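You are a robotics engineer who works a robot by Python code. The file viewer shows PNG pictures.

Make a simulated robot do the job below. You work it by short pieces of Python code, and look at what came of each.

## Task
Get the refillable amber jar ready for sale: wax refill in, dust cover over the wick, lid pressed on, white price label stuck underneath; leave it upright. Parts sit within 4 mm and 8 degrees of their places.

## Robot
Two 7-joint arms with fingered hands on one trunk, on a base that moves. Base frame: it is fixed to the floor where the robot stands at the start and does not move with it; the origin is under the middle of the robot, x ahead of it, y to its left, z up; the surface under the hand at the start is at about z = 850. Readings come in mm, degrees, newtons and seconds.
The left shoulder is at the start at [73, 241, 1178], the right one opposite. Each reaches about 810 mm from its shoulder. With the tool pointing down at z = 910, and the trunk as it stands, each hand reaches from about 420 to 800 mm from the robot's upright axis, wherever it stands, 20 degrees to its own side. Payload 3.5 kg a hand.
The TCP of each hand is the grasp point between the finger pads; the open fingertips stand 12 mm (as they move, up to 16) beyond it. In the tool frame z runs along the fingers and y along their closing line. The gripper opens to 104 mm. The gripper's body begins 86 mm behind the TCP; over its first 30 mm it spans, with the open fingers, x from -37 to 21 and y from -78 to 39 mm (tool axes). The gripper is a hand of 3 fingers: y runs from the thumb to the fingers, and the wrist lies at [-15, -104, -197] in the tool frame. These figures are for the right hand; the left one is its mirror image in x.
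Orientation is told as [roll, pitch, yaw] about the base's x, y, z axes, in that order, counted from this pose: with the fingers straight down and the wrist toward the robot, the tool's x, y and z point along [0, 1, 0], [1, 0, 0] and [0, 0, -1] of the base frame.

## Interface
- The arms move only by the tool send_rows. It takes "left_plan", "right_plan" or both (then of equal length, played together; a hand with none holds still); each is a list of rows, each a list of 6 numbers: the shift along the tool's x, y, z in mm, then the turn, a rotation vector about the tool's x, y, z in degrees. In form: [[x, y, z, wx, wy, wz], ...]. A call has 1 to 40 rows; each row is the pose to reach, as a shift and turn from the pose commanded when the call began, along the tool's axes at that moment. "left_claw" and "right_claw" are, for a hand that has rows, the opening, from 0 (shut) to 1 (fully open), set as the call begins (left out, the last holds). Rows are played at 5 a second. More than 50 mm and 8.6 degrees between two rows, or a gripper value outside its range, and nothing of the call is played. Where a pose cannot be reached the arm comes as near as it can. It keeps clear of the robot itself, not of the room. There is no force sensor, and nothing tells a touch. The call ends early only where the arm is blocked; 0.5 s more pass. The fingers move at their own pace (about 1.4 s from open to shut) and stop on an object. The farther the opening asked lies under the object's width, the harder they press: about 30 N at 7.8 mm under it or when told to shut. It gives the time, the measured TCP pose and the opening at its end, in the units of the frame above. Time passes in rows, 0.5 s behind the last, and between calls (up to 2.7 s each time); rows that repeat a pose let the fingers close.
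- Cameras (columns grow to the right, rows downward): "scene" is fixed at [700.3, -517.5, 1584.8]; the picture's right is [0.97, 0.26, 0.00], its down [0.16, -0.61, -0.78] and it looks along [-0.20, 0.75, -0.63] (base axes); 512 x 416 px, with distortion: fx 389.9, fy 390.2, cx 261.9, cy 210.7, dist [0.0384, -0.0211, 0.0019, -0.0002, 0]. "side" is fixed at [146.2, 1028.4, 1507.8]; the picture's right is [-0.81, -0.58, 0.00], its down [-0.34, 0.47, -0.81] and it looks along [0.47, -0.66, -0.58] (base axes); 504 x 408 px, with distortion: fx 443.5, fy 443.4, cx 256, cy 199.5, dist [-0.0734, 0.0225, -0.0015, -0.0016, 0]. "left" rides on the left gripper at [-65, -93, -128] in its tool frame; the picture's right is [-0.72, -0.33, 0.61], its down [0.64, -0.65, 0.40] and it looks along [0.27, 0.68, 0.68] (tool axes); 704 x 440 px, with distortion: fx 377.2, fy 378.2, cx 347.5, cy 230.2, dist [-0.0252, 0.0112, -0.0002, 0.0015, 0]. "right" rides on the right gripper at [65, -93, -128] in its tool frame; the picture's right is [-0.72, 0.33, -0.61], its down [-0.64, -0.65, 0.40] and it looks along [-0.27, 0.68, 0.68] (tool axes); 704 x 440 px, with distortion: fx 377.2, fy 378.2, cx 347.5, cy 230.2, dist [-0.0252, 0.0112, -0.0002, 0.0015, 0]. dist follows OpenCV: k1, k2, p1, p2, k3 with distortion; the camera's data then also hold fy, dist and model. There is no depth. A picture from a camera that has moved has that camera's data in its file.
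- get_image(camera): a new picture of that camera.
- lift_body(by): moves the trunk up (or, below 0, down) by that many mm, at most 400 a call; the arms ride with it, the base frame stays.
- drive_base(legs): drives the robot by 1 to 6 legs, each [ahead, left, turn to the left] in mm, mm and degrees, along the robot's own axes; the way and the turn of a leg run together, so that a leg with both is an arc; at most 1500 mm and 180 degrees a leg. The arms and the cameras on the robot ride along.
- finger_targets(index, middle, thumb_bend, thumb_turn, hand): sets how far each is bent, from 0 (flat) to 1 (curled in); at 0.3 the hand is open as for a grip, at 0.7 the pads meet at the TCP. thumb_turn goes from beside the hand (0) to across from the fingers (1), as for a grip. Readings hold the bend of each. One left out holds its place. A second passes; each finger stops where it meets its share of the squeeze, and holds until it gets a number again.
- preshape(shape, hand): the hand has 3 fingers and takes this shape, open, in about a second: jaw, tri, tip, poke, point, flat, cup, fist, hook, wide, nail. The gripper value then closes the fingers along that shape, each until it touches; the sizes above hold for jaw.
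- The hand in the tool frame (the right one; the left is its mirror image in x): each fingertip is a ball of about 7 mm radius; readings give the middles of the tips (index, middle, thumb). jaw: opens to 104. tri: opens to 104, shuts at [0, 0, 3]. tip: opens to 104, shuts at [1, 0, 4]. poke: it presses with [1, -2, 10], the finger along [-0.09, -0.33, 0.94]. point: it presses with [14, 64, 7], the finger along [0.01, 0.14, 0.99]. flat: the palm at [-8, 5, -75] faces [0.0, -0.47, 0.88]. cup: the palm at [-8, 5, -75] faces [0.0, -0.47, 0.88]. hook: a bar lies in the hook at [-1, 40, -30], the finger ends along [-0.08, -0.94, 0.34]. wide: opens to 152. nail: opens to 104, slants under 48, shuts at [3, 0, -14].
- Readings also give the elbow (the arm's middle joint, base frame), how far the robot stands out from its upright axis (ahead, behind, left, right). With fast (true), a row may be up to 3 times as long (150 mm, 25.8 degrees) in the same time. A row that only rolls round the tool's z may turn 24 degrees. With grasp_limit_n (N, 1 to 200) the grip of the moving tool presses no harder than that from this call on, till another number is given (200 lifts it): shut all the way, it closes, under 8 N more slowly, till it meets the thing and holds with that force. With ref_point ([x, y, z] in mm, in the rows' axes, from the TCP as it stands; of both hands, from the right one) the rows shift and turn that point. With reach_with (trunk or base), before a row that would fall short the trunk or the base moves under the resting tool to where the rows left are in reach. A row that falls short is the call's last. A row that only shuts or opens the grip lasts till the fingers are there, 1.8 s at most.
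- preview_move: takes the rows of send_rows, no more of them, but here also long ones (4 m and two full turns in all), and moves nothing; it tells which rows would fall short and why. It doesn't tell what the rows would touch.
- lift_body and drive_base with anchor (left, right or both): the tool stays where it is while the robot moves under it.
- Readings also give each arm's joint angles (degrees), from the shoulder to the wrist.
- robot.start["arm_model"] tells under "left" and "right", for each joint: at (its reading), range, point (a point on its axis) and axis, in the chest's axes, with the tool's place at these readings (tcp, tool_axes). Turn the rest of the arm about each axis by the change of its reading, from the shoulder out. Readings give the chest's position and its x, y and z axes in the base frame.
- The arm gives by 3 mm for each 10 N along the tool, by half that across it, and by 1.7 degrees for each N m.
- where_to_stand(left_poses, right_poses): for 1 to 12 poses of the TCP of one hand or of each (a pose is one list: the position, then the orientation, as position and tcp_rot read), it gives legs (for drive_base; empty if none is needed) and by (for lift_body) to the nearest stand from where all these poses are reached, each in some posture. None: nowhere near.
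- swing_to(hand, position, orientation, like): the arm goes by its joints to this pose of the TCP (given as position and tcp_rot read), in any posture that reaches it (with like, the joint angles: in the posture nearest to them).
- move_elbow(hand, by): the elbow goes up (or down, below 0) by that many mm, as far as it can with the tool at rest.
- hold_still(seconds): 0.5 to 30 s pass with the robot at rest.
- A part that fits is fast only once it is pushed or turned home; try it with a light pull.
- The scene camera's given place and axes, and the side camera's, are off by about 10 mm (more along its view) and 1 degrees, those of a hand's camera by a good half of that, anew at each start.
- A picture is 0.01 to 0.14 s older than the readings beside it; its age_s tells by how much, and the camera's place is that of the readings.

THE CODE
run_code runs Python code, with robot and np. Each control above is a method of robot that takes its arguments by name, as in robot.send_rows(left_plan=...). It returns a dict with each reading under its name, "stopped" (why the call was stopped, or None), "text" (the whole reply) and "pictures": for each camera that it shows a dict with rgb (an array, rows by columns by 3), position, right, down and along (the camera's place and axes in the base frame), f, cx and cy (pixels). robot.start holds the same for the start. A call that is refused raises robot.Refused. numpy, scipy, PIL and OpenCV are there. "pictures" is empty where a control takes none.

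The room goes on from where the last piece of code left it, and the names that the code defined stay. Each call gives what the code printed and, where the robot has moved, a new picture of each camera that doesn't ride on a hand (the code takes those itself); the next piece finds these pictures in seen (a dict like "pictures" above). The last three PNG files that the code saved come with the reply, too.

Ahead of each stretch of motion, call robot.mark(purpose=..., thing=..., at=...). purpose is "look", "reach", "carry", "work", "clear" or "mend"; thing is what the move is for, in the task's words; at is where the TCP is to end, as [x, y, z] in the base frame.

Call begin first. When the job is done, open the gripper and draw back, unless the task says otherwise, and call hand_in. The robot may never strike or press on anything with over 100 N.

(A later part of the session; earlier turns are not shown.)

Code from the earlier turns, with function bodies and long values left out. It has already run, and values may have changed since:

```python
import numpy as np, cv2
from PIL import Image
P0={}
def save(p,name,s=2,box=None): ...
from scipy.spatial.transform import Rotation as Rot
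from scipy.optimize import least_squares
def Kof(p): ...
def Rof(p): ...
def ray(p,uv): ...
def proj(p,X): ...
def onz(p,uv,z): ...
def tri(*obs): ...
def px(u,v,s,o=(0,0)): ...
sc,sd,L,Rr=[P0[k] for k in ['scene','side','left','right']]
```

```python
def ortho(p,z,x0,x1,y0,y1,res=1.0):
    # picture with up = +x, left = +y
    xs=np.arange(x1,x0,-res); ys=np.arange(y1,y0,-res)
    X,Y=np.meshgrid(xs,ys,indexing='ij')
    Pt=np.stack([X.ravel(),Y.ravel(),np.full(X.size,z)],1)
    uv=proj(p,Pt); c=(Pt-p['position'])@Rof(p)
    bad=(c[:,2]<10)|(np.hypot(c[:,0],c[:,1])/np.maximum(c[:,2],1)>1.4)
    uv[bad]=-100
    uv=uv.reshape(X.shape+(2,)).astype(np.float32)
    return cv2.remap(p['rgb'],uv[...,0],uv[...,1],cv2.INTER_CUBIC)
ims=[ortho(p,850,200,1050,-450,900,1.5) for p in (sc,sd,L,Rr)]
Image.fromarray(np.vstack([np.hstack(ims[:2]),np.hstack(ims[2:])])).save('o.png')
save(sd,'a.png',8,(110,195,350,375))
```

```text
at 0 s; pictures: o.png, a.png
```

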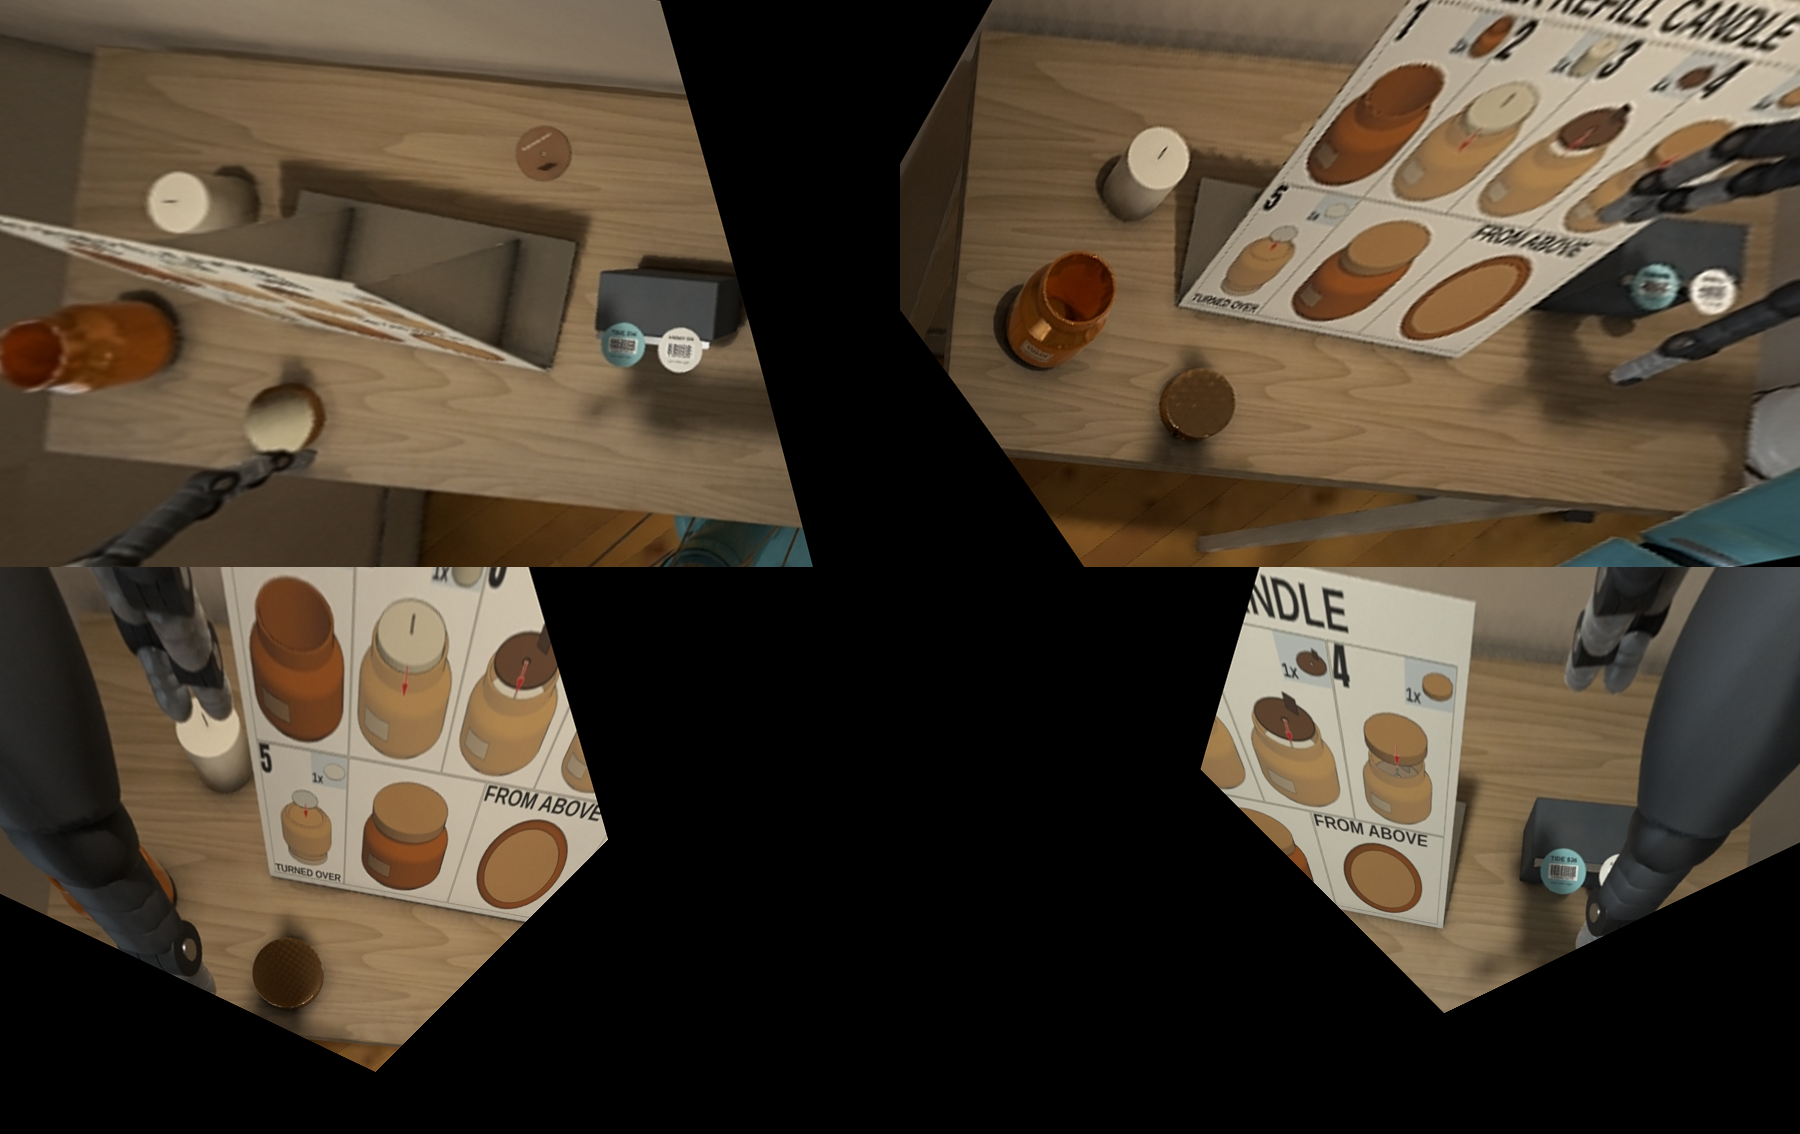

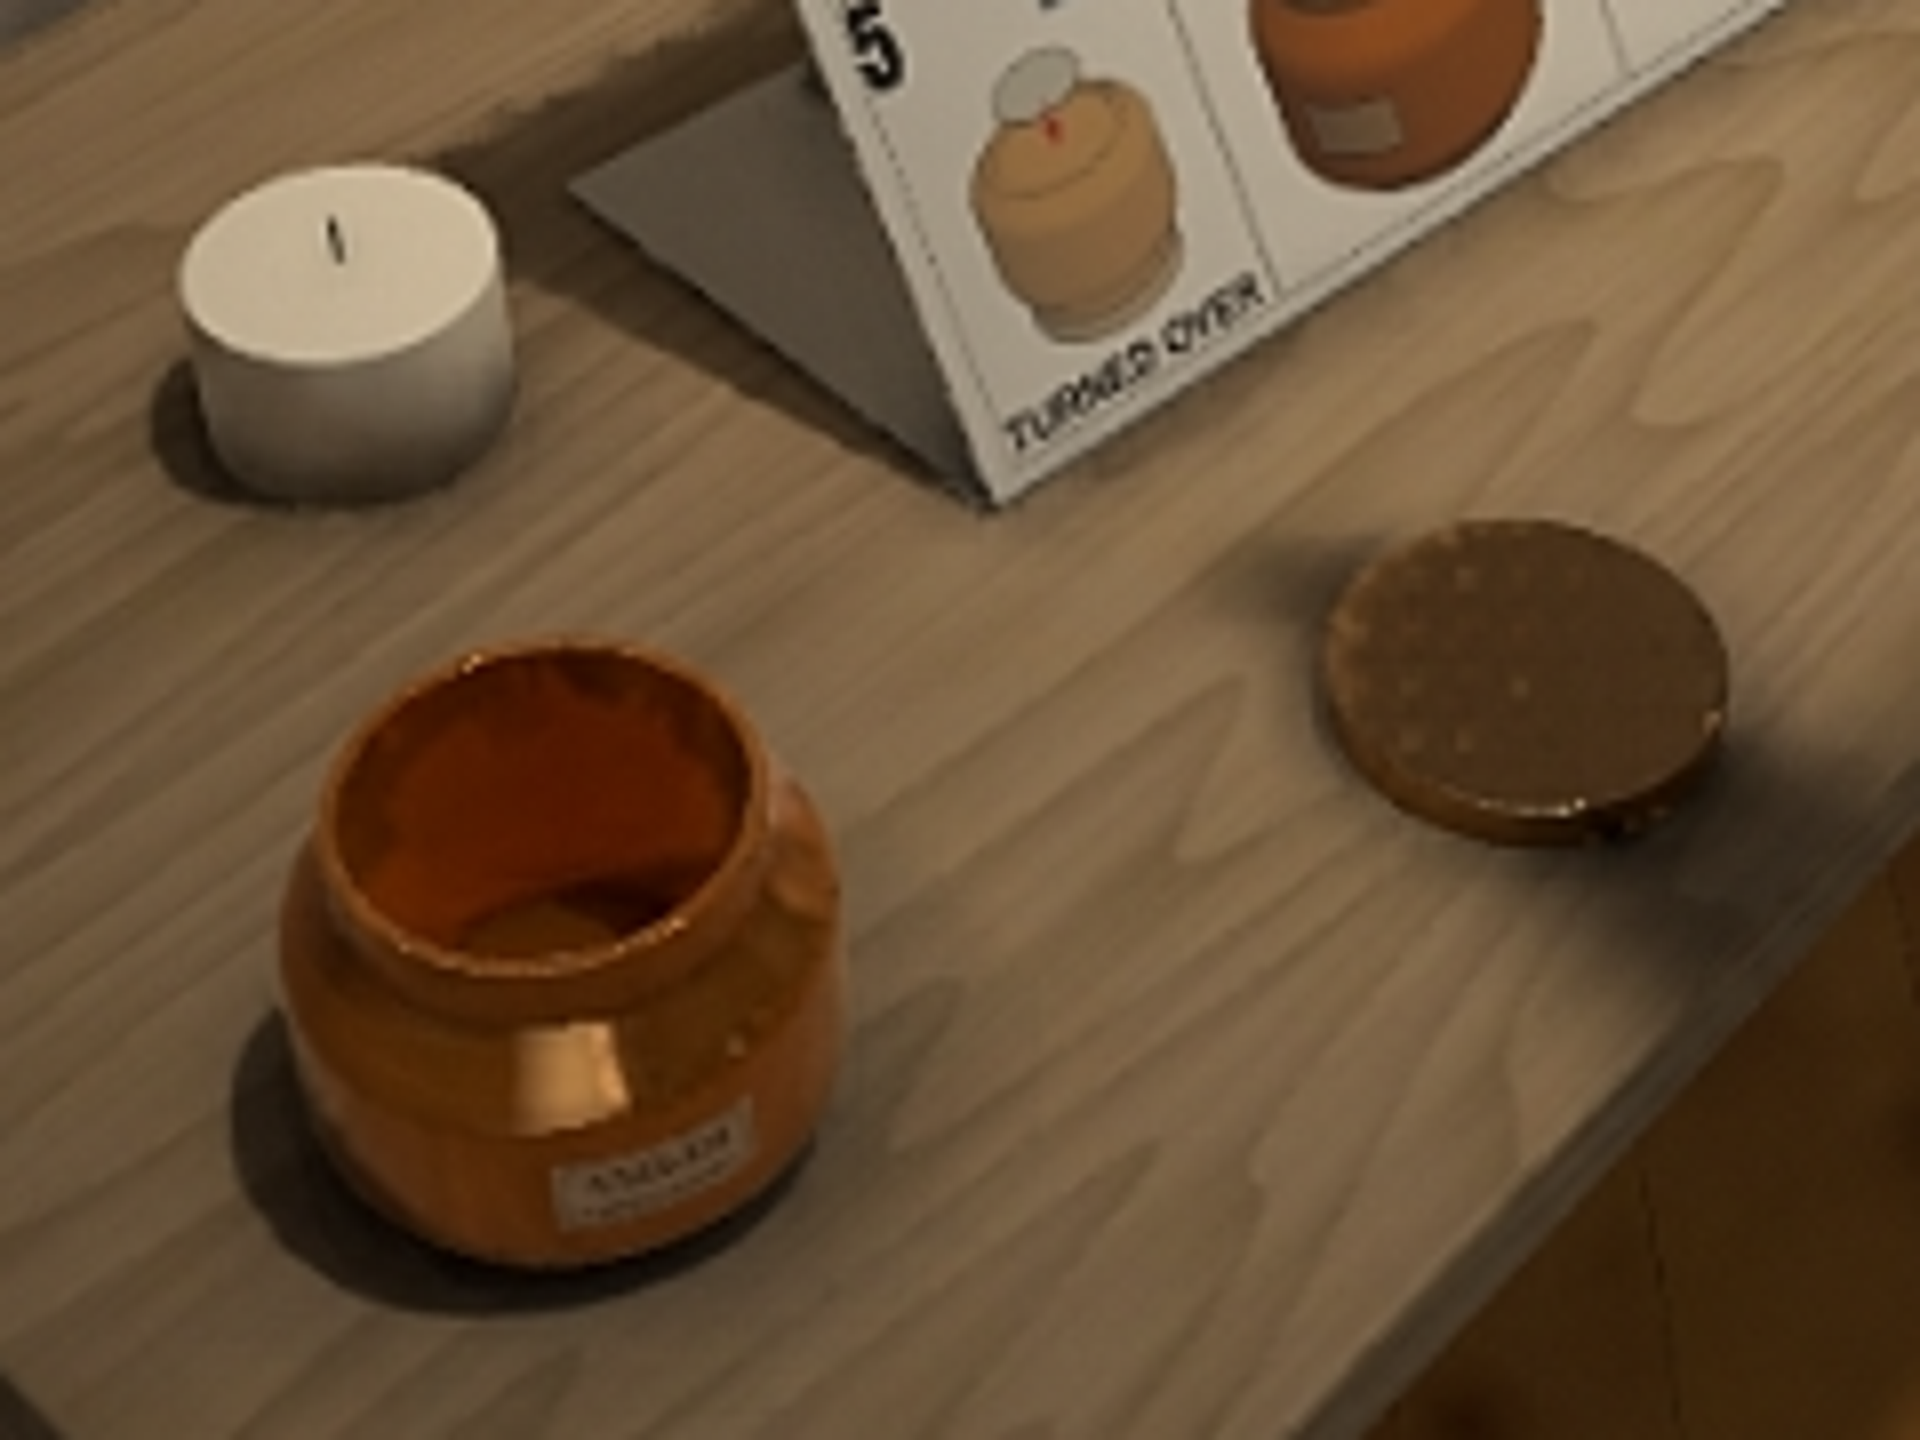

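```python
R0=np.array([[0,1,0],[1,0,0],[0,0,-1.]]).T
def Rtool(rpy): return Rot.from_euler('xyz',rpy,degrees=True).as_matrix()@R0
def rpy_of(R): return Rot.from_matrix(R@R0.T).as_euler('xyz',degrees=True)
CAL={c:np.zeros(6) for c in ['scene','side','left','right']}
def corr(p,v):
    R=Rof(p); q=dict(p); q['position']=np.array(p['position'])+R@v[:3]
    R2=R@Rot.from_rotvec(np.radians(v[3:])).as_matrix()
    q['right'],q['down'],q['along']=R2.T; return q
VIEW={}
for c in P0: VIEW[c+'0']=(c,P0[c])
VOFF={}
def V(n):
    c,p=VIEW[n]; return corr(p,CAL[c]+VOFF.get(n,0))
def plane_img(p,O,ex,ey,w,h,res):
    a,b=np.meshgrid(np.arange(w)*res,np.arange(h)*res)
    Pt=O+a.ravel()[:,None]*ex+b.ravel()[:,None]*ey
    uv=proj(p,Pt); c=(Pt-p['position'])@Rof(p)
    bad=(c[:,2]<10)|(np.hypot(c[:,0],c[:,1])/np.maximum(c[:,2],1)>1.4)
    uv[bad]=-100
    uv=uv.reshape(h,w,2).astype(np.float32)
    H,W=p['rgb'].shape[:2]
    ok=(uv[...,0]>1)&(uv[...,0]<W-2)&(uv[...,1]>1)&(uv[...,1]<H-2)
    return cv2.remap(p['rgb'],uv[...,0],uv[...,1],cv2.INTER_CUBIC),ok
def hp(im,s1,s2):
    g=np.log(im.astype(np.float32).mean(2)+10); return cv2.GaussianBlur(g,(0,0),s1)-cv2.GaussianBlur(g,(0,0),s2)
def match(n1,n2,O,ex,ey,W,H,res=1.0,half=30,search=20,step=30,s1=1.5,s2=6,thr=0.7,wood=False,curv=0.002):
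    p1,p2=V(n1),V(n2);O=np.array(O,float);ex=np.array(ex,float);ey=np.array(ey,float)
    w,h=int(W/res),int(H/res)
    i1,o1=plane_img(p1,O,ex,ey,w,h,res);i2,o2=plane_img(p2,O,ex,ey,w,h,res)
    g1,g2=hp(i1,s1,s2),hp(i2,s1,s2);out=[]
    if wood:
        o1=o1&(np.abs(g1)<0.12);o2=o2&(np.abs(g2)<0.12)
    m=half+search
    for y in range(m,h-m,step):
        for x in range(m,w-m,step):
            if not o1[y-half:y+half+1,x-half:x+half+1].all(): continue
            r=cv2.matchTemplate(g2[y-m:y+m+1,x-m:x+m+1],g1[y-half:y+half+1,x-half:x+half+1],cv2.TM_CCOEFF_NORMED)
            j,i=np.unravel_index(r.argmax(),r.shape)
            if r[j,i]<thr or min(i,j)<1 or max(i,j)>=2*search: continue
            yy,xx=y+j-search,x+i-search
            if not o2[yy-half:yy+half+1,xx-half:xx+half+1].all(): continue
            Hs=np.array([[r[j,i+1]+r[j,i-1]-2*r[j,i],(r[j+1,i+1]+r[j-1,i-1]-r[j+1,i-1]-r[j-1,i+1])/4],[0,r[j+1,i]+r[j-1,i]-2*r[j,i]]]);Hs[1,0]=Hs[0,1]
            if np.linalg.eigvalsh(-Hs)[0]<curv: continue
            d=-np.linalg.solve(Hs,[(r[j,i+1]-r[j,i-1])/2,(r[j+1,i]-r[j-1,i])/2])
            if np.abs(d).max()>1.5: continue
            A=O+x*res*ex+y*res*ey;B=O+(xx+d[0])*res*ex+(yy+d[1])*res*ey
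            out.append(dict(obs=[(n1,proj(p1,A)[0]),(n2,proj(p2,B)[0])],X=A,d=B-A,score=r[j,i]))
    return out
TL=np.array([730.9,461.7,1118.7]);TR=np.array([652.2,52.4,1117.7]);BL=np.array([584.4,490.3,858.1])
ex=(TR-TL)/np.linalg.norm(TR-TL);ey=BL-TL;ey-=ex*(ey@ex);ey/=np.linalg.norm(ey)
MC=[]
for a,b in [('side0','left0'),('side0','right0'),('left0','right0')]:
    m=match(a,b,TL-10*ex-10*ey,ex,ey,440,320,1.0,half=20,search=14,step=30,thr=0.8)
    print(a,b,len(m),np.median([k['d'] for k in m],0) if m else '');MC+=m
MT=[]
for a,b in [('scene0','left0'),('scene0','right0'),('side0','left0'),('scene0','side0'),('side0','right0')]:
    m=match(a,b,[1050,900,850],[0,-1,0],[-1,0,0],1350,850,1.0,half=32,search=25,step=20,thr=0.65,wood=True,s1=1.8,curv=0.0012)
    print(a,b,len(m));
    for k in m[::3]: print('  ',k['X'],k['d'],round(float(k['score']),2))
    MT+=m
```

```text
side0 left0 86 [-0.5  1.6 -1.4]
side0 right0 41 [-1.3  6.8 -4.5]
left0 right0 22 [-1.2  6.4 -3.8]
scene0 left0 43
   [553. 583. 850.] [9.8 5.8 0. ] 0.81
   [513. 403. 850.] [11.3  6.   0. ] 0.75
   [493. 363. 850.] [12.3  3.   0. ] 0.96
   [493. 303. 850.] [12.8  3.5  0. ] 0.77
   [473. 323. 850.] [12.9  2.5  0. ] 0.97
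   [473. 263. 850.] [13.3  2.1  0. ] 0.97
   [453. 363. 850.] [12.9  1.7  0. ] 0.96
   [453. 303. 850.] [13.3  1.2  0. ] 0.95
   [453. 243. 850.] [13.9  1.2  0. ] 0.96
   [433. 323. 850.] [13.4  1.6  0. ] 0.93
   [433. 263. 850.] [14.1  1.   0. ] 0.95
   [413. 323. 850.] [13.7  1.2  0. ] 0.94
   [393. 363. 850.] [13.5  0.4  0. ] 0.87
   [393. 303. 850.] [14.1  0.1  0. ] 0.95
   [373. 323. 850.] [14.1  0.3  0. ] 0.94
scene0 right0 37
   [853.   3. 850.] [1.9 4.7 0. ] 0.87
   [853. -77. 850.] [ 2.9 22.8  0. ] 0.97
   [833. -37. 850.] [ 3.8 21.6  0. ] 0.97
   [813.   3. 850.] [3.1 5.5 0. ] 0.91
   [813. -77. 850.] [ 3.7 22.8  0. ] 0.95
   [793. -17. 850.] [ 4.8 19.7  0. ] 0.95
   [793. -97. 850.] [ 3.7 23.   0. ] 0.95
   [773. -37. 850.] [ 5.  20.1  0. ] 0.94
   [753. -17. 850.] [ 5.8 19.4  0. ] 0.96
   [753. -97. 850.] [ 4.8 21.9  0. ] 0.95
   [733. -37. 850.] [ 6.  19.6  0. ] 0.96
   [473.  23. 850.] [12.9 12.8  0. ] 0.91
   [453.  23. 850.] [14.  13.7  0. ] 0.92
side0 left0 54
   [833. 703. 850.] [-13.7  -8.8   0. ] 0.66
   [813. 683. 850.] [-11.7   4.4   0. ] 0.89
   [793. 663. 850.] [-9.6 15.6  0. ] 0.9
   [753. 683. 850.] [-9.9 -5.2  0. ] 0.9
   [713. 683. 850.] [ -8.8 -20.8   0. ] 0.84
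   [673. 543. 850.] [-6.   9.7  0. ] 0.91
   [533. 523. 850.] [-3.1  5.6  0. ] 0.98
   [513. 563. 850.] [-4.5 -5.7  0. ] 0.76
   [513. 343. 850.] [-2.4  4.3  0. ] 0.95
   [493. 323. 850.] [-2.3  4.1  0. ] 0.98
   [493. 263. 850.] [-2.1  3.7  0. ] 0.97
   [473. 343. 850.] [-2.2  3.7  0. ] 0.98
   [473. 283. 850.] [-2.  3.  0.] 0.98
   [453. 343. 850.] [-2.1  3.5  0. ] 0.97
   [453. 283. 850.] [-2.   1.8  0. ] 0.97
   [433. 323. 850.] [-2.   3.2  0. ] 0.96
   [413. 343. 850.] [-2.1  2.6  0. ] 0.94
   [393. 363. 850.] [-2.1  2.5  0. ] 0.9
scene0 side0 255
   [933. 703. 850.] [21.5 15.2  0. ] 0.79
   [933. 643. 850.] [22.  16.1  0. ] 0.88
   [933. 563. 850.] [21.3 13.1  0. ] 0.88
   [913. 683. 850.] [21.1 14.8  0. ] 0.9
   [913. 623. 850.] [21.  15.2  0. ] 0.92
   [913. 563. 850.] [20.9 13.1  0. ] 0.9
   [913. 423. 850.] [20.6  5.7  0. ] 0.87
   [893. 683. 850.] [20.3 14.   0. ] 0.88
   [893. 623. 850.] [20.3 13.9  0. ] 0.92
   [893. 563. 850.] [19.8 11.4  0. ] 0.91
   [893. 503. 850.] [20.3 11.9  0. ] 0.89
   [893. 323. 850.] [20.1  5.   0. ] 0.9
   [873. 683. 850.] [19.2 15.1  0. ] 0.89
   [873. 623. 850.] [18.9 10.8  0. ] 0.92
   [873. 563. 850.] [19.5 10.8  0. ] 0.93
   [873. 403. 850.] [19.   5.8  0. ] 0.86
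   [873. 343. 850.] [19.   4.7  0. ] 0.88
   [853. 723. 850.] [18.2 11.6  0. ] 0.92
   [853. 643. 850.] [17.8  8.5  0. ] 0.92
   [853. 583. 850.] [18.4  9.9  0. ] 0.95
   [853. 403. 850.] [18.3  5.8  0. ] 0.86
   [853. 343. 850.] [18.1  3.5  0. ] 0.91
   [833. 683. 850.] [17.8 10.   0. ] 0.9
   [833. 623. 850.] [18.1 10.   0. ] 0.95
   [773. 743. 850.] [16.6 14.6  0. ] 0.88
   [753. 723. 850.] [16.3  8.5  0. ] 0.91
   [513. 403. 850.] [15.4  5.5  0. ] 0.74
   [493. 363. 850.] [14.8 -1.5  0. ] 0.95
   [493. 303. 850.] [15.  -1.2  0. ] 0.85
   [473. 583. 850.] [13.5 -0.5  0. ] 0.92
   [473. 343. 850.] [15.  -1.5  0. ] 0.96
   [473. 283. 850.] [15.3 -1.5  0. ] 0.95
   [473. 223. 850.] [15.6 -1.4  0. ] 0.94
   [473.  23. 850.] [ 15.3 -10.    0. ] 0.83
   [453. 603. 850.] [13.6 -0.7  0. ] 0.91
   [453. 363. 850.] [15.1 -3.7  0. ] 0.91
   [453. 303. 850.] [15.4 -1.9  0. ] 0.93
   [453. 243. 850.] [15.7 -2.   0. ] 0.96
   [453. 183. 850.] [16.1 -1.2  0. ] 0.94
   [453. 123. 850.] [16.5 -0.9  0. ] 0.87
   [453.  63. 850.] [16.8 -1.9  0. ] 0.88
   [453. -37. 850.] [17.7 -0.4  0. ] 0.67
   [433. 703. 850.] [13.5  2.4  0. ] 0.77
   [433. 643. 850.] [13.1 -1.2  0. ] 0.9
   [433. 583. 850.] [13.8 -1.1  0. ] 0.93
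   [433. 343. 850.] [15.4 -1.8  0. ] 0.94
   [433. 283. 850.] [15.8 -2.4  0. ] 0.92
   [433. 223. 850.] [16.2 -2.1  0. ] 0.96
   [433. 163. 850.] [16.4 -2.2  0. ] 0.93
   [433. 103. 850.] [16.9 -1.2  0. ] 0.94
   [433. -37. 850.] [17.6 -3.3  0. ] 0.72
   [433. -97. 850.] [17.9  0.2  0. ] 0.85
   [413. 683. 850.] [13.3  0.2  0. ] 0.86
   [413. 623. 850.] [13.4 -1.2  0. ] 0.92
   [413. 563. 850.] [14.1  0.   0. ] 0.74
   [413. 323. 850.] [15.8 -1.5  0. ] 0.94
   [413. 263. 850.] [16.  -2.6  0. ] 0.94
   [413. 203. 850.] [16.5 -2.1  0. ] 0.95
   [413. 123. 850.] [16.7 -3.1  0. ] 0.95
   [413.  23. 850.] [ 15.8 -12.1   0. ] 0.82
   [ 413. -117.  850.] [18.2 -1.4  0. ] 0.9
   [393. 603. 850.] [13.7 -1.8  0. ] 0.89
   [393. 363. 850.] [15.5 -4.5  0. ] 0.85
   [393. 303. 850.] [16.  -2.8  0. ] 0.94
   [393. 243. 850.] [16.4 -2.   0. ] 0.93
   [393. 183. 850.] [16.6 -2.3  0. ] 0.94
   [393. 103. 850.] [17.1 -2.1  0. ] 0.97
   [393. -37. 850.] [18.7  0.9  0. ] 0.84
   [393. -97. 850.] [18.6  0.7  0. ] 0.85
   [ 393. -197.  850.] [19.1  2.   0. ] 0.69
   [373. 343. 850.] [15.9 -3.1  0. ] 0.94
   [373. 283. 850.] [16.2 -2.7  0. ] 0.93
   [373. 223. 850.] [16.7 -2.4  0. ] 0.94
   [373. 163. 850.] [17. -3.  0.] 0.88
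   [373. 103. 850.] [17.7 -0.7  0. ] 0.95
   [373. -17. 850.] [18.7 -0.2  0. ] 0.93
   [373. -97. 850.] [18.9 -0.5  0. ] 0.85
   [353. 183. 850.] [17.4 -2.1  0. ] 0.87
   [353. 123. 850.] [18.1 -0.7  0. ] 0.86
   [353.  63. 850.] [18.1 -3.   0. ] 0.94
   [353. -37. 850.] [19.1  0.   0. ] 0.91
   [ 353. -197.  850.] [20.4  2.5  0. ] 0.86
   [333. -17. 850.] [19.2 -1.1  0. ] 0.88
   [ 333. -177.  850.] [20.6  0.8  0. ] 0.91
   [ 313. -177.  850.] [20.9  0.5  0. ] 0.91
side0 right0 12
   [533. -57. 850.] [-5.4 12.6  0. ] 0.77
   [513. -57. 850.] [-5.3 10.8  0. ] 0.82
   [473.  83. 850.] [-3.1 11.6  0. ] 0.68
   [473.  23. 850.] [-2.7 14.9  0. ] 0.77
at 0 s; pictures: none, as the robot has not moved
```

```python
def und(p,uv):
    return cv2.undistortPoints(np.array(uv,float).reshape(-1,1,2),Kof(p),np.array(p['dist'],float))[:,0]
def rays(p,n):
    d=np.c_[n,np.ones(len(n))]@Rof(p).T; return d/np.linalg.norm(d,axis=1)[:,None]
def pack(M):
    G={}
    for k in M:
        (a,u),(b,v)=k['obs'];G.setdefault((a,b),[]).append((u,v))
    return {k:(und(VIEW[k[0]][1],[x[0] for x in v]),und(VIEW[k[1]][1],[x[1] for x in v])) for k,v in G.items()}
ZT=850.;CP=None
EXTRA=[]   # functions giving residuals
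def solve(MT,MC,verbose=True):
    global ZT,CP
    GT,GC=pack(MT),pack(MC);cams=list(CAL)
    hv=[n for n in VIEW if VIEW[n][0] in('left','right') and any(n in k for k in list(GT)+list(GC))]
    nrm=np.cross(ex,ey)
    def setx(x):
        for i,c in enumerate(cams): CAL[c]=x[6*i:6*i+6]
        for i,n in enumerate(hv): VOFF[n]=x[28+6*i:34+6*i]
    def res(x):
        setx(x);zt=850+x[24];r=[]
        W={n:V(n) for n in VIEW}
        for i,c in enumerate(cams):
            s=(10,1.) if c in('scene','side') else (5,.6)
            r+=[x[6*i:6*i+3]/s[0]*1.5,x[6*i+3:6*i+6]/s[1]*1.5]
        for i,n in enumerate(hv): r+=[x[28+6*i:31+6*i]/.5,x[31+6*i:34+6*i]/.12]
        r.append([x[24]/6])
        for (a,b),(u,v) in GT.items():
            Q=[]
            for n,w in((a,u),(b,v)):
                d=rays(W[n],w);o=W[n]['position'];Q.append(o+d*((zt-o[2])/d[:,2])[:,None])
            e=Q[0]-Q[1];k=min(1,np.sqrt(25/len(u)))
            r+=[k*(e[:,0]-.1*e[:,1])/.5,k*e[:,1]/1.5]
        n2=nrm+x[25]*ex/100+x[26]*ey/100;O=TL+x[27]*nrm
        for (a,b),(u,v) in GC.items():
            Q=[]
            for n,w in((a,u),(b,v)):
                d=rays(W[n],w);o=W[n]['position'];Q.append(o+d*(((O-o)@n2)/(d@n2))[:,None])
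            e=Q[0]-Q[1];k=min(1,np.sqrt(25/len(u)))
            r+=[k*(e@ex)/.4,k*(e@ey)/.4]
        for f in EXTRA: r.append(f(W))
        return np.concatenate([np.ravel(k) for k in r])
    x0=np.r_[np.concatenate([CAL[c] for c in cams]),ZT-850,np.zeros(3) if CP is None else CP,np.concatenate([VOFF.get(n,np.zeros(6)) for n in hv])]
    s=least_squares(res,x0,loss='soft_l1');s=least_squares(res,s.x,loss='cauchy',f_scale=1.5)
    setx(s.x);ZT=850+s.x[24];CP=s.x[25:28]
    cov=np.linalg.pinv(s.jac.T@s.jac);sdv=np.sqrt(np.diag(cov))
    if verbose:
        for i,c in enumerate(cams): print(c,np.round(CAL[c],2).tolist(),'+-',np.round(sdv[6*i:6*i+6],2).tolist())
        print('ZT',ZT,sdv[24],'med',np.median(np.abs(s.fun)))
solve(MT,MC)
S0=robot.start
def tips(S,h): return np.array(S[h+'_position'])+np.array(S[h+'_fingertips'])@Rtool(S[h+'_tcp_rot']).T
def draw(p,pts,box,s,rad=None,lines=None):
    im=Image.fromarray(p['rgb']).crop(box);im=np.array(im.resize((int(im.width*s),int(im.height*s)),Image.BICUBIC))
    im=np.ascontiguousarray((255*(im/255.)**0.75).astype(np.uint8))
    f=lambda uv:((uv-np.array(box[:2])+.5)*s-.5)
    if pts is not None:
      for X in np.atleast_2d(pts):
        c=f(proj(p,X)[0])
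        if np.abs(c).max()>1e4: continue
        cv2.circle(im,tuple(int(round(k)) for k in c),2,(255,0,0),-1)
        if rad: cv2.circle(im,tuple(int(round(k)) for k in c),int(rad*p['f']*s/((X-p['position'])@p['along'])),(0,255,0),1,cv2.LINE_AA)
    for ln in lines or []:
        cv2.polylines(im,[np.round(np.clip(f(proj(p,ln)),-1e4,1e4)*8).astype(np.int32)],False,(0,255,0),1,cv2.LINE_AA,3)
    return im
T=np.vstack([tips(S0,'left'),tips(S0,'right')])
Image.fromarray(draw(V('scene0'),T,(160,50,280,210),8,7)).save('a.png')
Image.fromarray(draw(V('side0'),T,(300,10,420,170),8,7)).save('b.png')
Image.fromarray(np.hstack([draw(V('left0'),T[:3],(250,160,450,440),4,7),draw(V('right0'),T[3:],(220,160,420,440),4,7)])).save('c.png')
```

```text
scene [-1.98, -1.17, 35.92, 0.19, 0.62, -1.02] +- [4.72, 4.23, 10.85, 0.07, 0.21, 0.18]
side [1.05, -7.9, 29.17, -0.22, 0.38, -0.38] +- [5.66, 5.13, 12.41, 0.08, 0.22, 0.16]
left [9.82, 2.53, 5.1, 0.84, -0.49, -0.15] +- [3.75, 3.84, 3.6, 0.26, 0.18, 0.21]
right [1.31, -1.24, -1.28, -0.16, 0.54, -0.48] +- [3.38, 3.07, 3.26, 0.2, 0.2, 0.23]
ZT 861.2496925219239 6.125293698079796 med 0.15037388599780854
at 0 s; pictures: a.png, b.png, c.png
```

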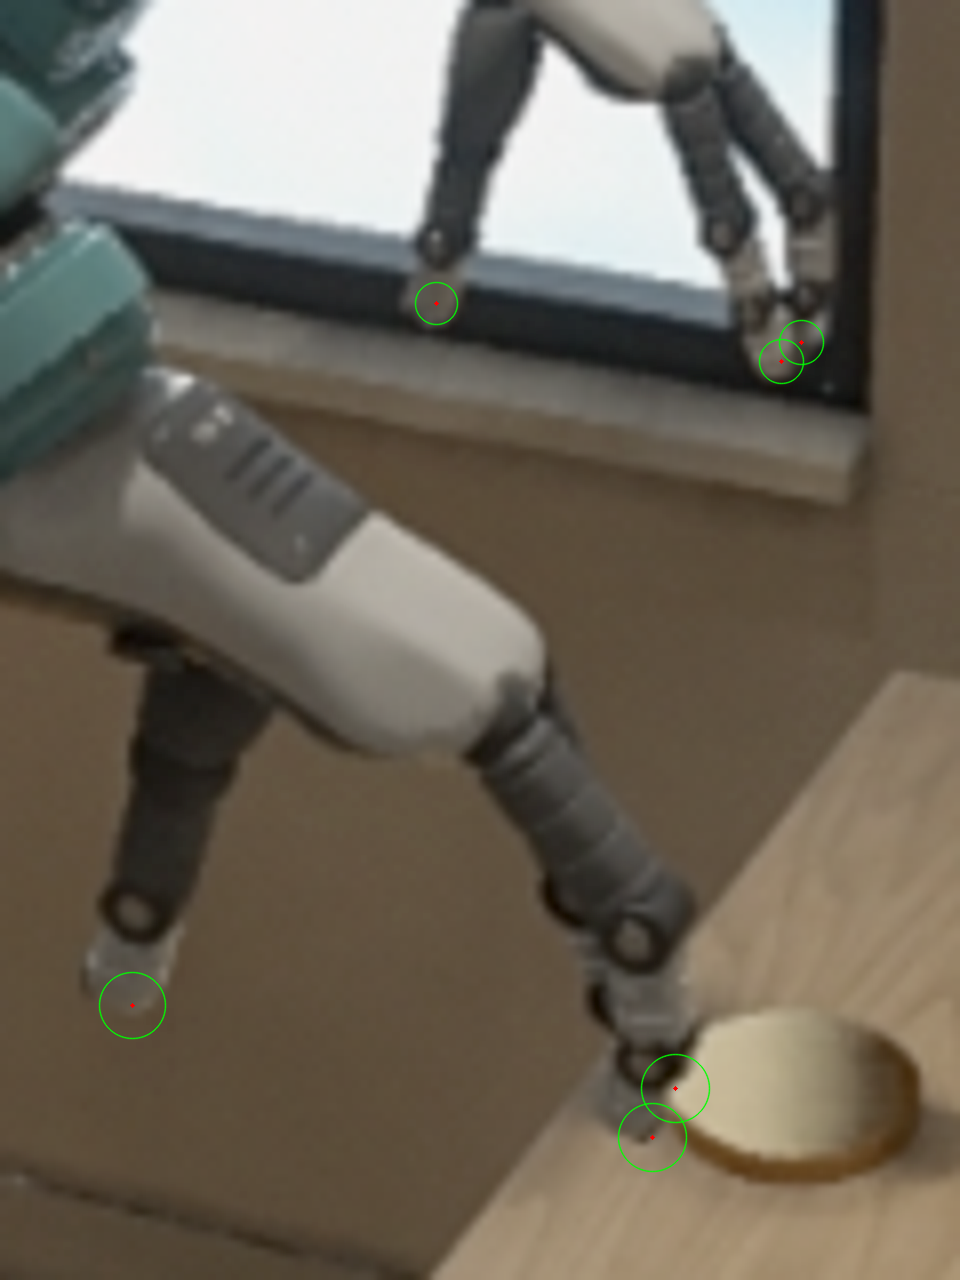

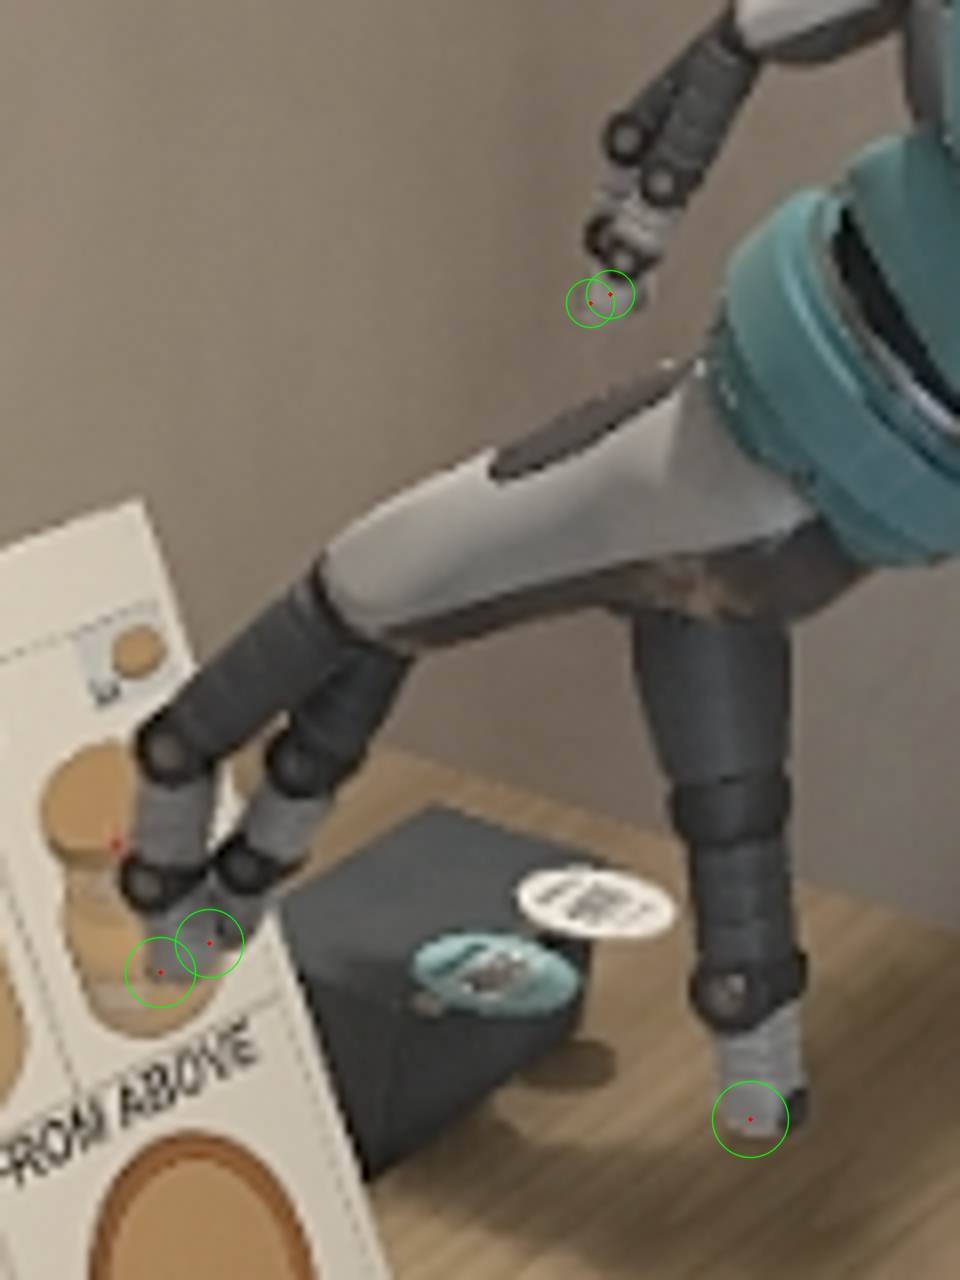

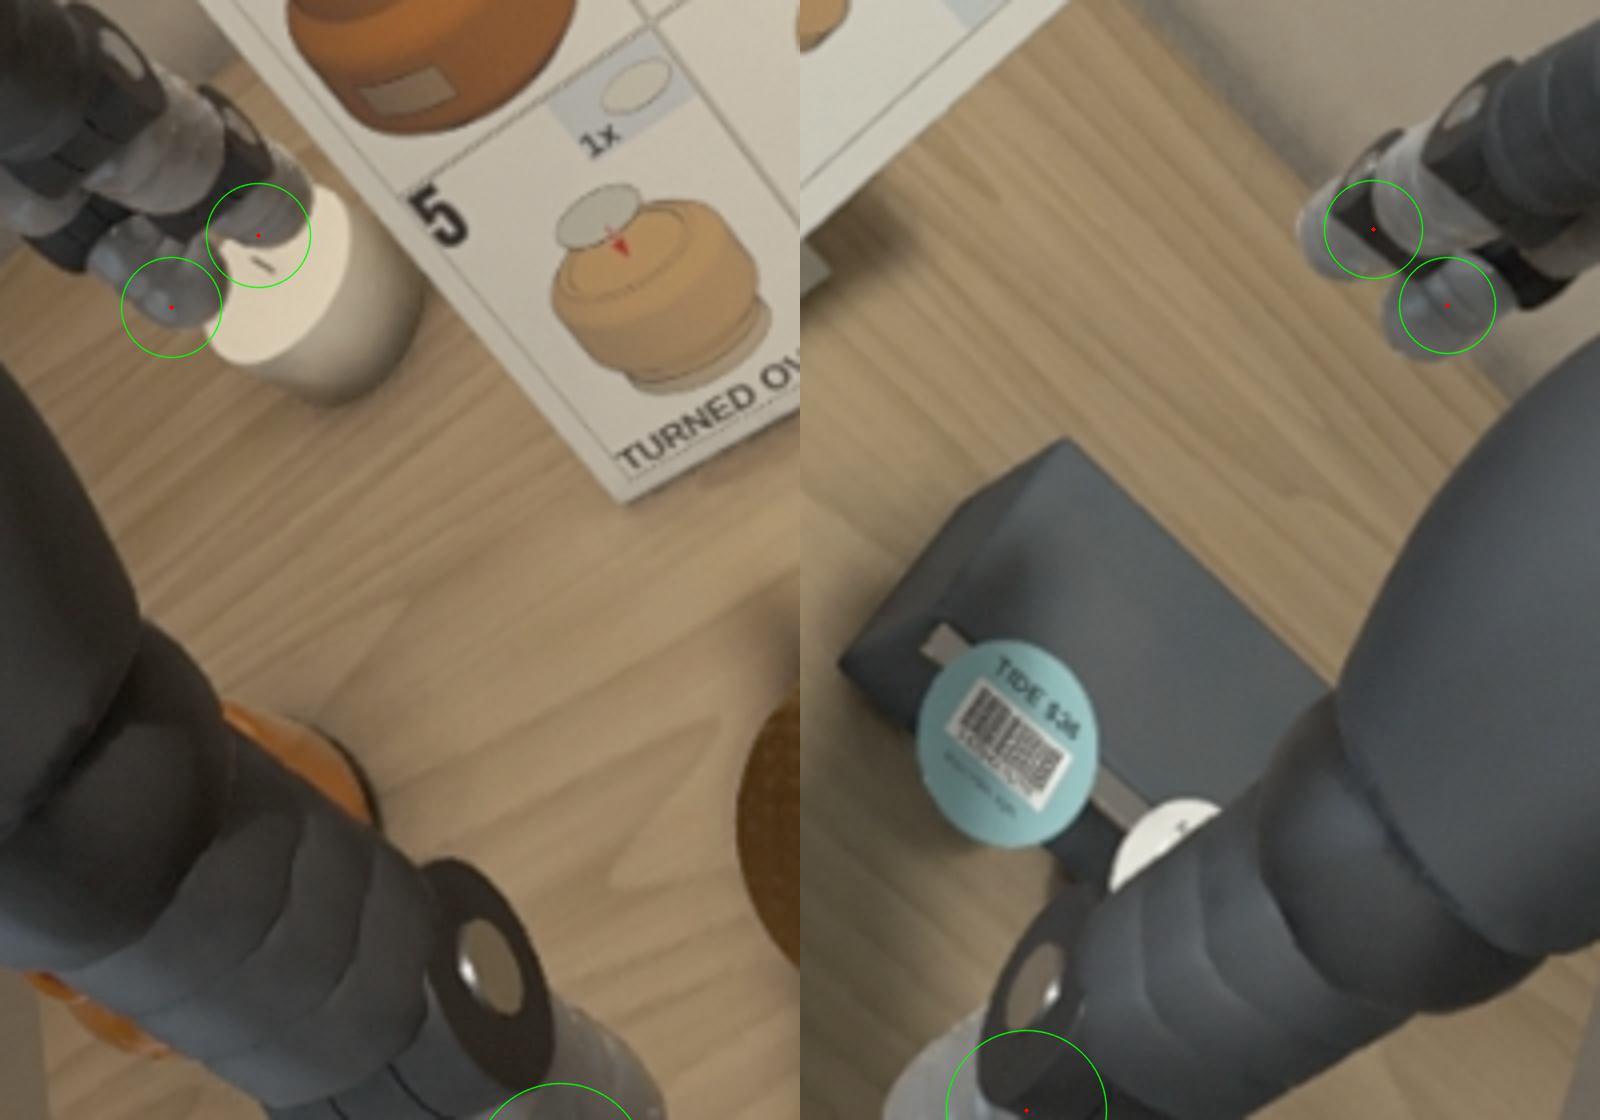

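```python
TN={'right':np.array([[5.7,58.8,3.1],[-11,59,4],[-.2,-59.5,2]]),'left':np.array([[-5.7,58.5,3.1],[11,59.2,3.7],[.2,-59.3,1.8]])}
def tipsN(S,h): return np.array(S[h+'_position'])+TN[h]@Rtool(S[h+'_tcp_rot']).T
TLf,TRt=tipsN(S0,'left'),tipsN(S0,'right')
CTRL=[('scene0',px(435,297,8,(160,50)),TLf[2],.8),('scene0',px(773,350,8,(160,50)),TLf[0],1),('scene0',px(803,330,8,(160,50)),TLf[1],1),
('scene0',px(130,980,8,(160,50)),TRt[2],.8),('scene0',px(635,1108,8,(160,50)),TRt[1],.8),
('side0',px(760,1098,8,(300,10)),TLf[2],.8),('side0',px(215,922,8,(300,10)),TLf[0],1),('side0',px(175,950,8,(300,10)),TLf[1],1),('side0',px(622,288,8,(300,10)),TRt[0],1),
('left0',px(265,195,4,(250,160)),TLf[0],2),('left0',px(172,277,4,(250,160)),TLf[1],2),('right0',px(552,228,4,(220,160)),TRt[0],2),('right0',px(633,308,4,(220,160)),TRt[1],2)]
EXTRA[:]=[lambda W:np.concatenate([(proj(W[n],X)[0]-uv)/s for n,uv,X,s in CTRL])]
for c in CAL: CAL[c]=np.zeros(6)
VOFF.clear();ZT=850;CP=None
solve(MT,MC)
MC=[]
for a,b in [('side0','left0'),('side0','right0'),('left0','right0')]:
    MC+=match(a,b,TL+CP[2]*np.cross(ex,ey)-10*ex-10*ey,ex,ey,440,320,1.0,half=20,search=8,step=25,thr=0.85)
MT=[]
for a,b in [('scene0','left0'),('scene0','right0'),('side0','left0'),('scene0','side0'),('side0','right0')]:
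    MT+=match(a,b,[1050,900,ZT],[0,-1,0],[-1,0,0],1350,850,1.0,half=30,search=6,step=20,thr=0.8,wood=True,s1=1.8,curv=0.0015)
solve(MT,MC)
for n,uv,X,s in CTRL: print(n,proj(V(n),X)[0]-uv)
sc,sd,L,Rr=[V(k+'0') for k in ['scene','side','left','right']]
print('card TL',tri((sc,px(1112,373,3)),(sd,px(544,368,3)),(L,px(524,229,2))))
print('card TR',tri((sc,px(950,650,3)),(sd,px(952,218,3)),(Rr,px(631,268,2))))
print('card BL',tri((sd,px(703,773,3)),(L,px(814,571,2))))
print('card BR',tri((sc,px(736,846,3)),(sd,px(1057,549,3)),(Rr,px(219,636,2))))
print('wick top',tri((sc,px(1084,488,8,(230,110))),(sd,px(332,217,8,(110,195)))))
print('wick base',tri((sc,px(1082,519,8,(230,110))),(sd,px(340,263,8,(110,195))),(L,px(272,272,4,(250,160)))))
print('jar rim',tri((sc,px(629,205,8,(230,110))),(sd,px(534,887,3))))
print('lid',tri((sc,px(235,603,8,(230,110))),(sd,px(903,835,3)),(L,px(955,735,2))))
print('teal',tri((sc,px(371,359,8,(200,280))),(sd,px(1086,395,3)),(Rr,px(544,692,2))))
print('white',tri((sc,px(243,634,8,(200,280))),(sd,px(1123,368,3))))
print('cover',onz(sc,px(1460,238,8,(200,280)),ZT))
```

```text
scene [5.36, 4.92, 21.74, 0.2, 0.37, -1.26] +- [1.98, 1.19, 3.0, 0.06, 0.11, 0.1]
side [-0.4, -0.85, 13.47, -0.24, 0.09, -0.6] +- [2.1, 1.22, 2.9, 0.07, 0.11, 0.09]
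left [9.55, 5.95, 4.93, 0.65, -0.64, -0.4] +- [1.04, 1.09, 1.1, 0.2, 0.16, 0.16]
right [3.79, -0.8, 0.74, -0.02, 0.39, -0.77] +- [1.13, 0.94, 1.01, 0.16, 0.17, 0.16]
ZT 851.4533894888589 1.1672254182979003 med 0.15982151507363426
scene [4.79, 5.48, 21.68, 0.22, 0.41, -1.25] +- [1.95, 1.2, 2.77, 0.06, 0.11, 0.1]
side [-0.44, -0.76, 13.74, -0.22, 0.1, -0.58] +- [2.09, 1.19, 2.72, 0.07, 0.11, 0.09]
left [9.4, 6.68, 5.22, 0.77, -0.6, -0.42] +- [1.03, 1.03, 1.05, 0.2, 0.15, 0.15]
right [4.03, -1.27, 0.67, -0.08, 0.4, -0.81] +- [1.06, 0.91, 1.01, 0.16, 0.17, 0.16]
ZT 851.5432032900129 1.1317717880525038 med 0.09501583908256261
scene0 [-0.1  0.1]
scene0 [0.6 0.6]
scene0 [-1.   0.9]
scene0 [-0.2 -0.4]
scene0 [ 0.2 -0.1]
side0 [-0.6 -0.2]
side0 [ 0.6 -0.1]
side0 [0.3 0.3]
side0 [-2.6  1.4]
left0 [-0.6  1. ]
left0 [ 1.9 -0. ]
right0 [ 1.  -0.3]
right0 [ 0.4 -0.4]
card TL (array([ 730.7,  462.1, 1115. ]), [0.9, 0.7, 0.7])
card TR (array([ 658.2,   51.4, 1115.1]), [1.4, 1.8, 0.4])
card BL (array([584.7, 486.9, 854.8]), [1.1, 1.1])
card BR (array([511.3,  78.9, 856.4]), [2.4, 1.7, 1.2])
wick top (array([748.7, 557.1, 918.6]), [0.6, 0.6])
wick base (array([749.6, 557.9, 904. ]), [0.6, 0.9, 0.8])
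jar rim (array([546.6, 685.5, 941.1]), [0.3, 0.3])
lid (array([437.3, 461.3, 862.5]), [1.6, 0.6, 2.0])
teal (array([564.5, -76.9, 925.9]), [0.6, 0.3, 0.5])
white (array([ 559.2, -152.6,  926.7]), [0.0, 0.0])
cover [828.6  97.  851.5]
at 0 s; pictures: none, as the robot has not moved
```

```python
from scipy.ndimage import map_coordinates
def basis(n):
    n=np.array(n,float);n/=np.linalg.norm(n);a=np.array([1.,0,0]) if abs(n[0])<.9 else np.array([0,1.,0])
    u=a-n*(a@n);u/=np.linalg.norm(u);return u,np.cross(n,u)
def circ(c,r,n=(0,0,1),a0=0,a1=360,N=73):
    u,v=basis(n);t=np.radians(np.linspace(a0,a1,N));return np.array(c,float)+r*(np.cos(t)[:,None]*u+np.sin(t)[:,None]*v)
def edges(p,c,r,n=(0,0,1),arcs=((0,360),),w=2.5,pol=0,step=6,minG=4):
    out=[];img=p['rgb'].astype(float)
    for a0,a1 in arcs:
        N=max(2,int((a1-a0)/step))
        A=proj(p,circ(c,r,n,a0,a1,N));B=proj(p,circ(c,r,n,a0+.5,a1+.5,N));O=proj(p,circ(c,r+.5,n,a0,a1,N))
        for a,b,o in zip(A,B,O):
            t=(b-a)/np.linalg.norm(b-a);nn=np.array([t[1],-t[0]]);nn*=np.sign(nn@(o-a))
            s=np.arange(-w-.75,w+.76,.25);pr=0
            if not(3<a[0]<img.shape[1]-4 and 3<a[1]<img.shape[0]-4): continue
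            for k in(-.7,0,.7):
                q=a+s[:,None]*nn+k*t
                pr=pr+np.stack([map_coordinates(img[...,ch],[q[:,1],q[:,0]],order=1) for ch in range(3)],1)/3
            g=pr[6:]-pr[:-6];s2=s[3:-3]
            m=np.linalg.norm(g,axis=1) if pol==0 else pol*g.mean(1)*1.7
            i=m.argmax()
            if m[i]<minG or i in(0,len(m)-1): continue
            lo,hi=max(0,i-3),min(len(m),i+4);ww=np.maximum(m[lo:hi]-.7*m[i],0)
            out.append(a+nn*(ww@s2[lo:hi])/ww.sum())
    return np.array(out)
def circ_res(p,E,c,r,n=(0,0,1)):
    n=np.array(n,float);n/=np.linalg.norm(n)
    d=rays(p,und(p,E));o=p['position'];Q=o+d*(((c-o)@n)/(d@n))[:,None]
    v=Q-c;Q2=c+v/np.linalg.norm(v,axis=1)[:,None]*r
    t=np.cross(n,v);t/=np.linalg.norm(t,axis=1)[:,None]
    a=proj(p,Q2);tt=proj(p,Q2+.1*t)-a;tt/=np.linalg.norm(tt,axis=1)[:,None];e=E-a
    return e[:,0]*tt[:,1]-e[:,1]*tt[:,0]
def fitc(specs,c,r,fixz=False,fixr=False,n=(0,0,1),it=3,ret=False):
    c=np.array(c,float)
    for k in range(it):
        Es=[(p,edges(p,c,r,n,**kw)) for p,kw in specs];Es=[e for e in Es if len(e[1])]
        c0,r0=c.copy(),r
        f=lambda x:np.concatenate([circ_res(p,E,x[:3],x[3],n) for p,E in Es]+[[(x[2]-c0[2])*(100 if fixz else .01),(x[3]-r0)*(100 if fixr else .01)]])
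        s=least_squares(f,np.r_[c,r],loss='cauchy',f_scale=.4);c,r=s.x[:3],s.x[3]
    print('c',c,'r %.2f'%r,'n',[len(e[1]) for e in Es],'med %.2f'%np.median(np.abs(s.fun)))
    return (c,r,Es) if ret else (c,r)
wax,rw=fitc([(sc,dict(pol=-1)),(sd,dict(pol=-1))],[749.6,557.9,904],39)
jin,rji=fitc([(sd,dict(pol=1,w=1.5)),(sc,dict(pol=1,w=1.2))],[546.6,685.5,941],42)
jo,rjo=fitc([(sd,dict(arcs=((-140,10),),w=1.5))],jin,rji+3,fixz=True)
lid,rl=fitc([(L,dict(arcs=((-100,70),(170,230)))),(sd,dict(arcs=((-140,20),))),(sc,dict(arcs=((60,150),(200,300))))],[437.3,461.3,865],48)
cov,rc=fitc([(sc,dict())],[828.6,97,852.5],39,fixz=True)
lab,rlab=fitc([(sc,dict(pol=-1)),(sd,dict(pol=-1))],[559.2,-152.6,926.7],30)
tl,rtl=fitc([(sc,dict()),(Rr,dict())],[564.5,-76.9,926],30)
J=jin.copy()
def cz(c,z): return np.array([c[0],c[1],z])
ln=[circ(wax,rw),circ(cz(wax,ZT),rw),circ(jin,rji),circ(jin,rjo),circ(lid,rl),circ(cz(lid,ZT),rl),circ(cz(J,912),56),circ(cz(J,862),56)]
Image.fromarray(draw(sd,None,(110,195,350,375),7,lines=ln)).save('a.png')
Image.fromarray(draw(sc,None,(230,110,410,220),8,lines=ln)).save('b.png')
```

```text
c [748.8 557.3 904.6] r 41.41 n [60, 60] med 0.05
c [548.4 684.3 942. ] r 42.83 n [60, 54] med 0.16
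c [548.3 684.4 942. ] r 43.12 n [25] med 0.10
c [438.3 461.5 864.8] r 49.81 n [38, 26, 31] med 0.14
c [828.6  96.7 852.5] r 41.54 n [59] med 0.09
c [ 558.8 -151.8  926.8] r 29.03 n [58, 60] med 0.06
c [564.8 -76.6 926.8] r 29.05 n [58, 60] med 0.06
at 0 s; pictures: a.png, b.png
```

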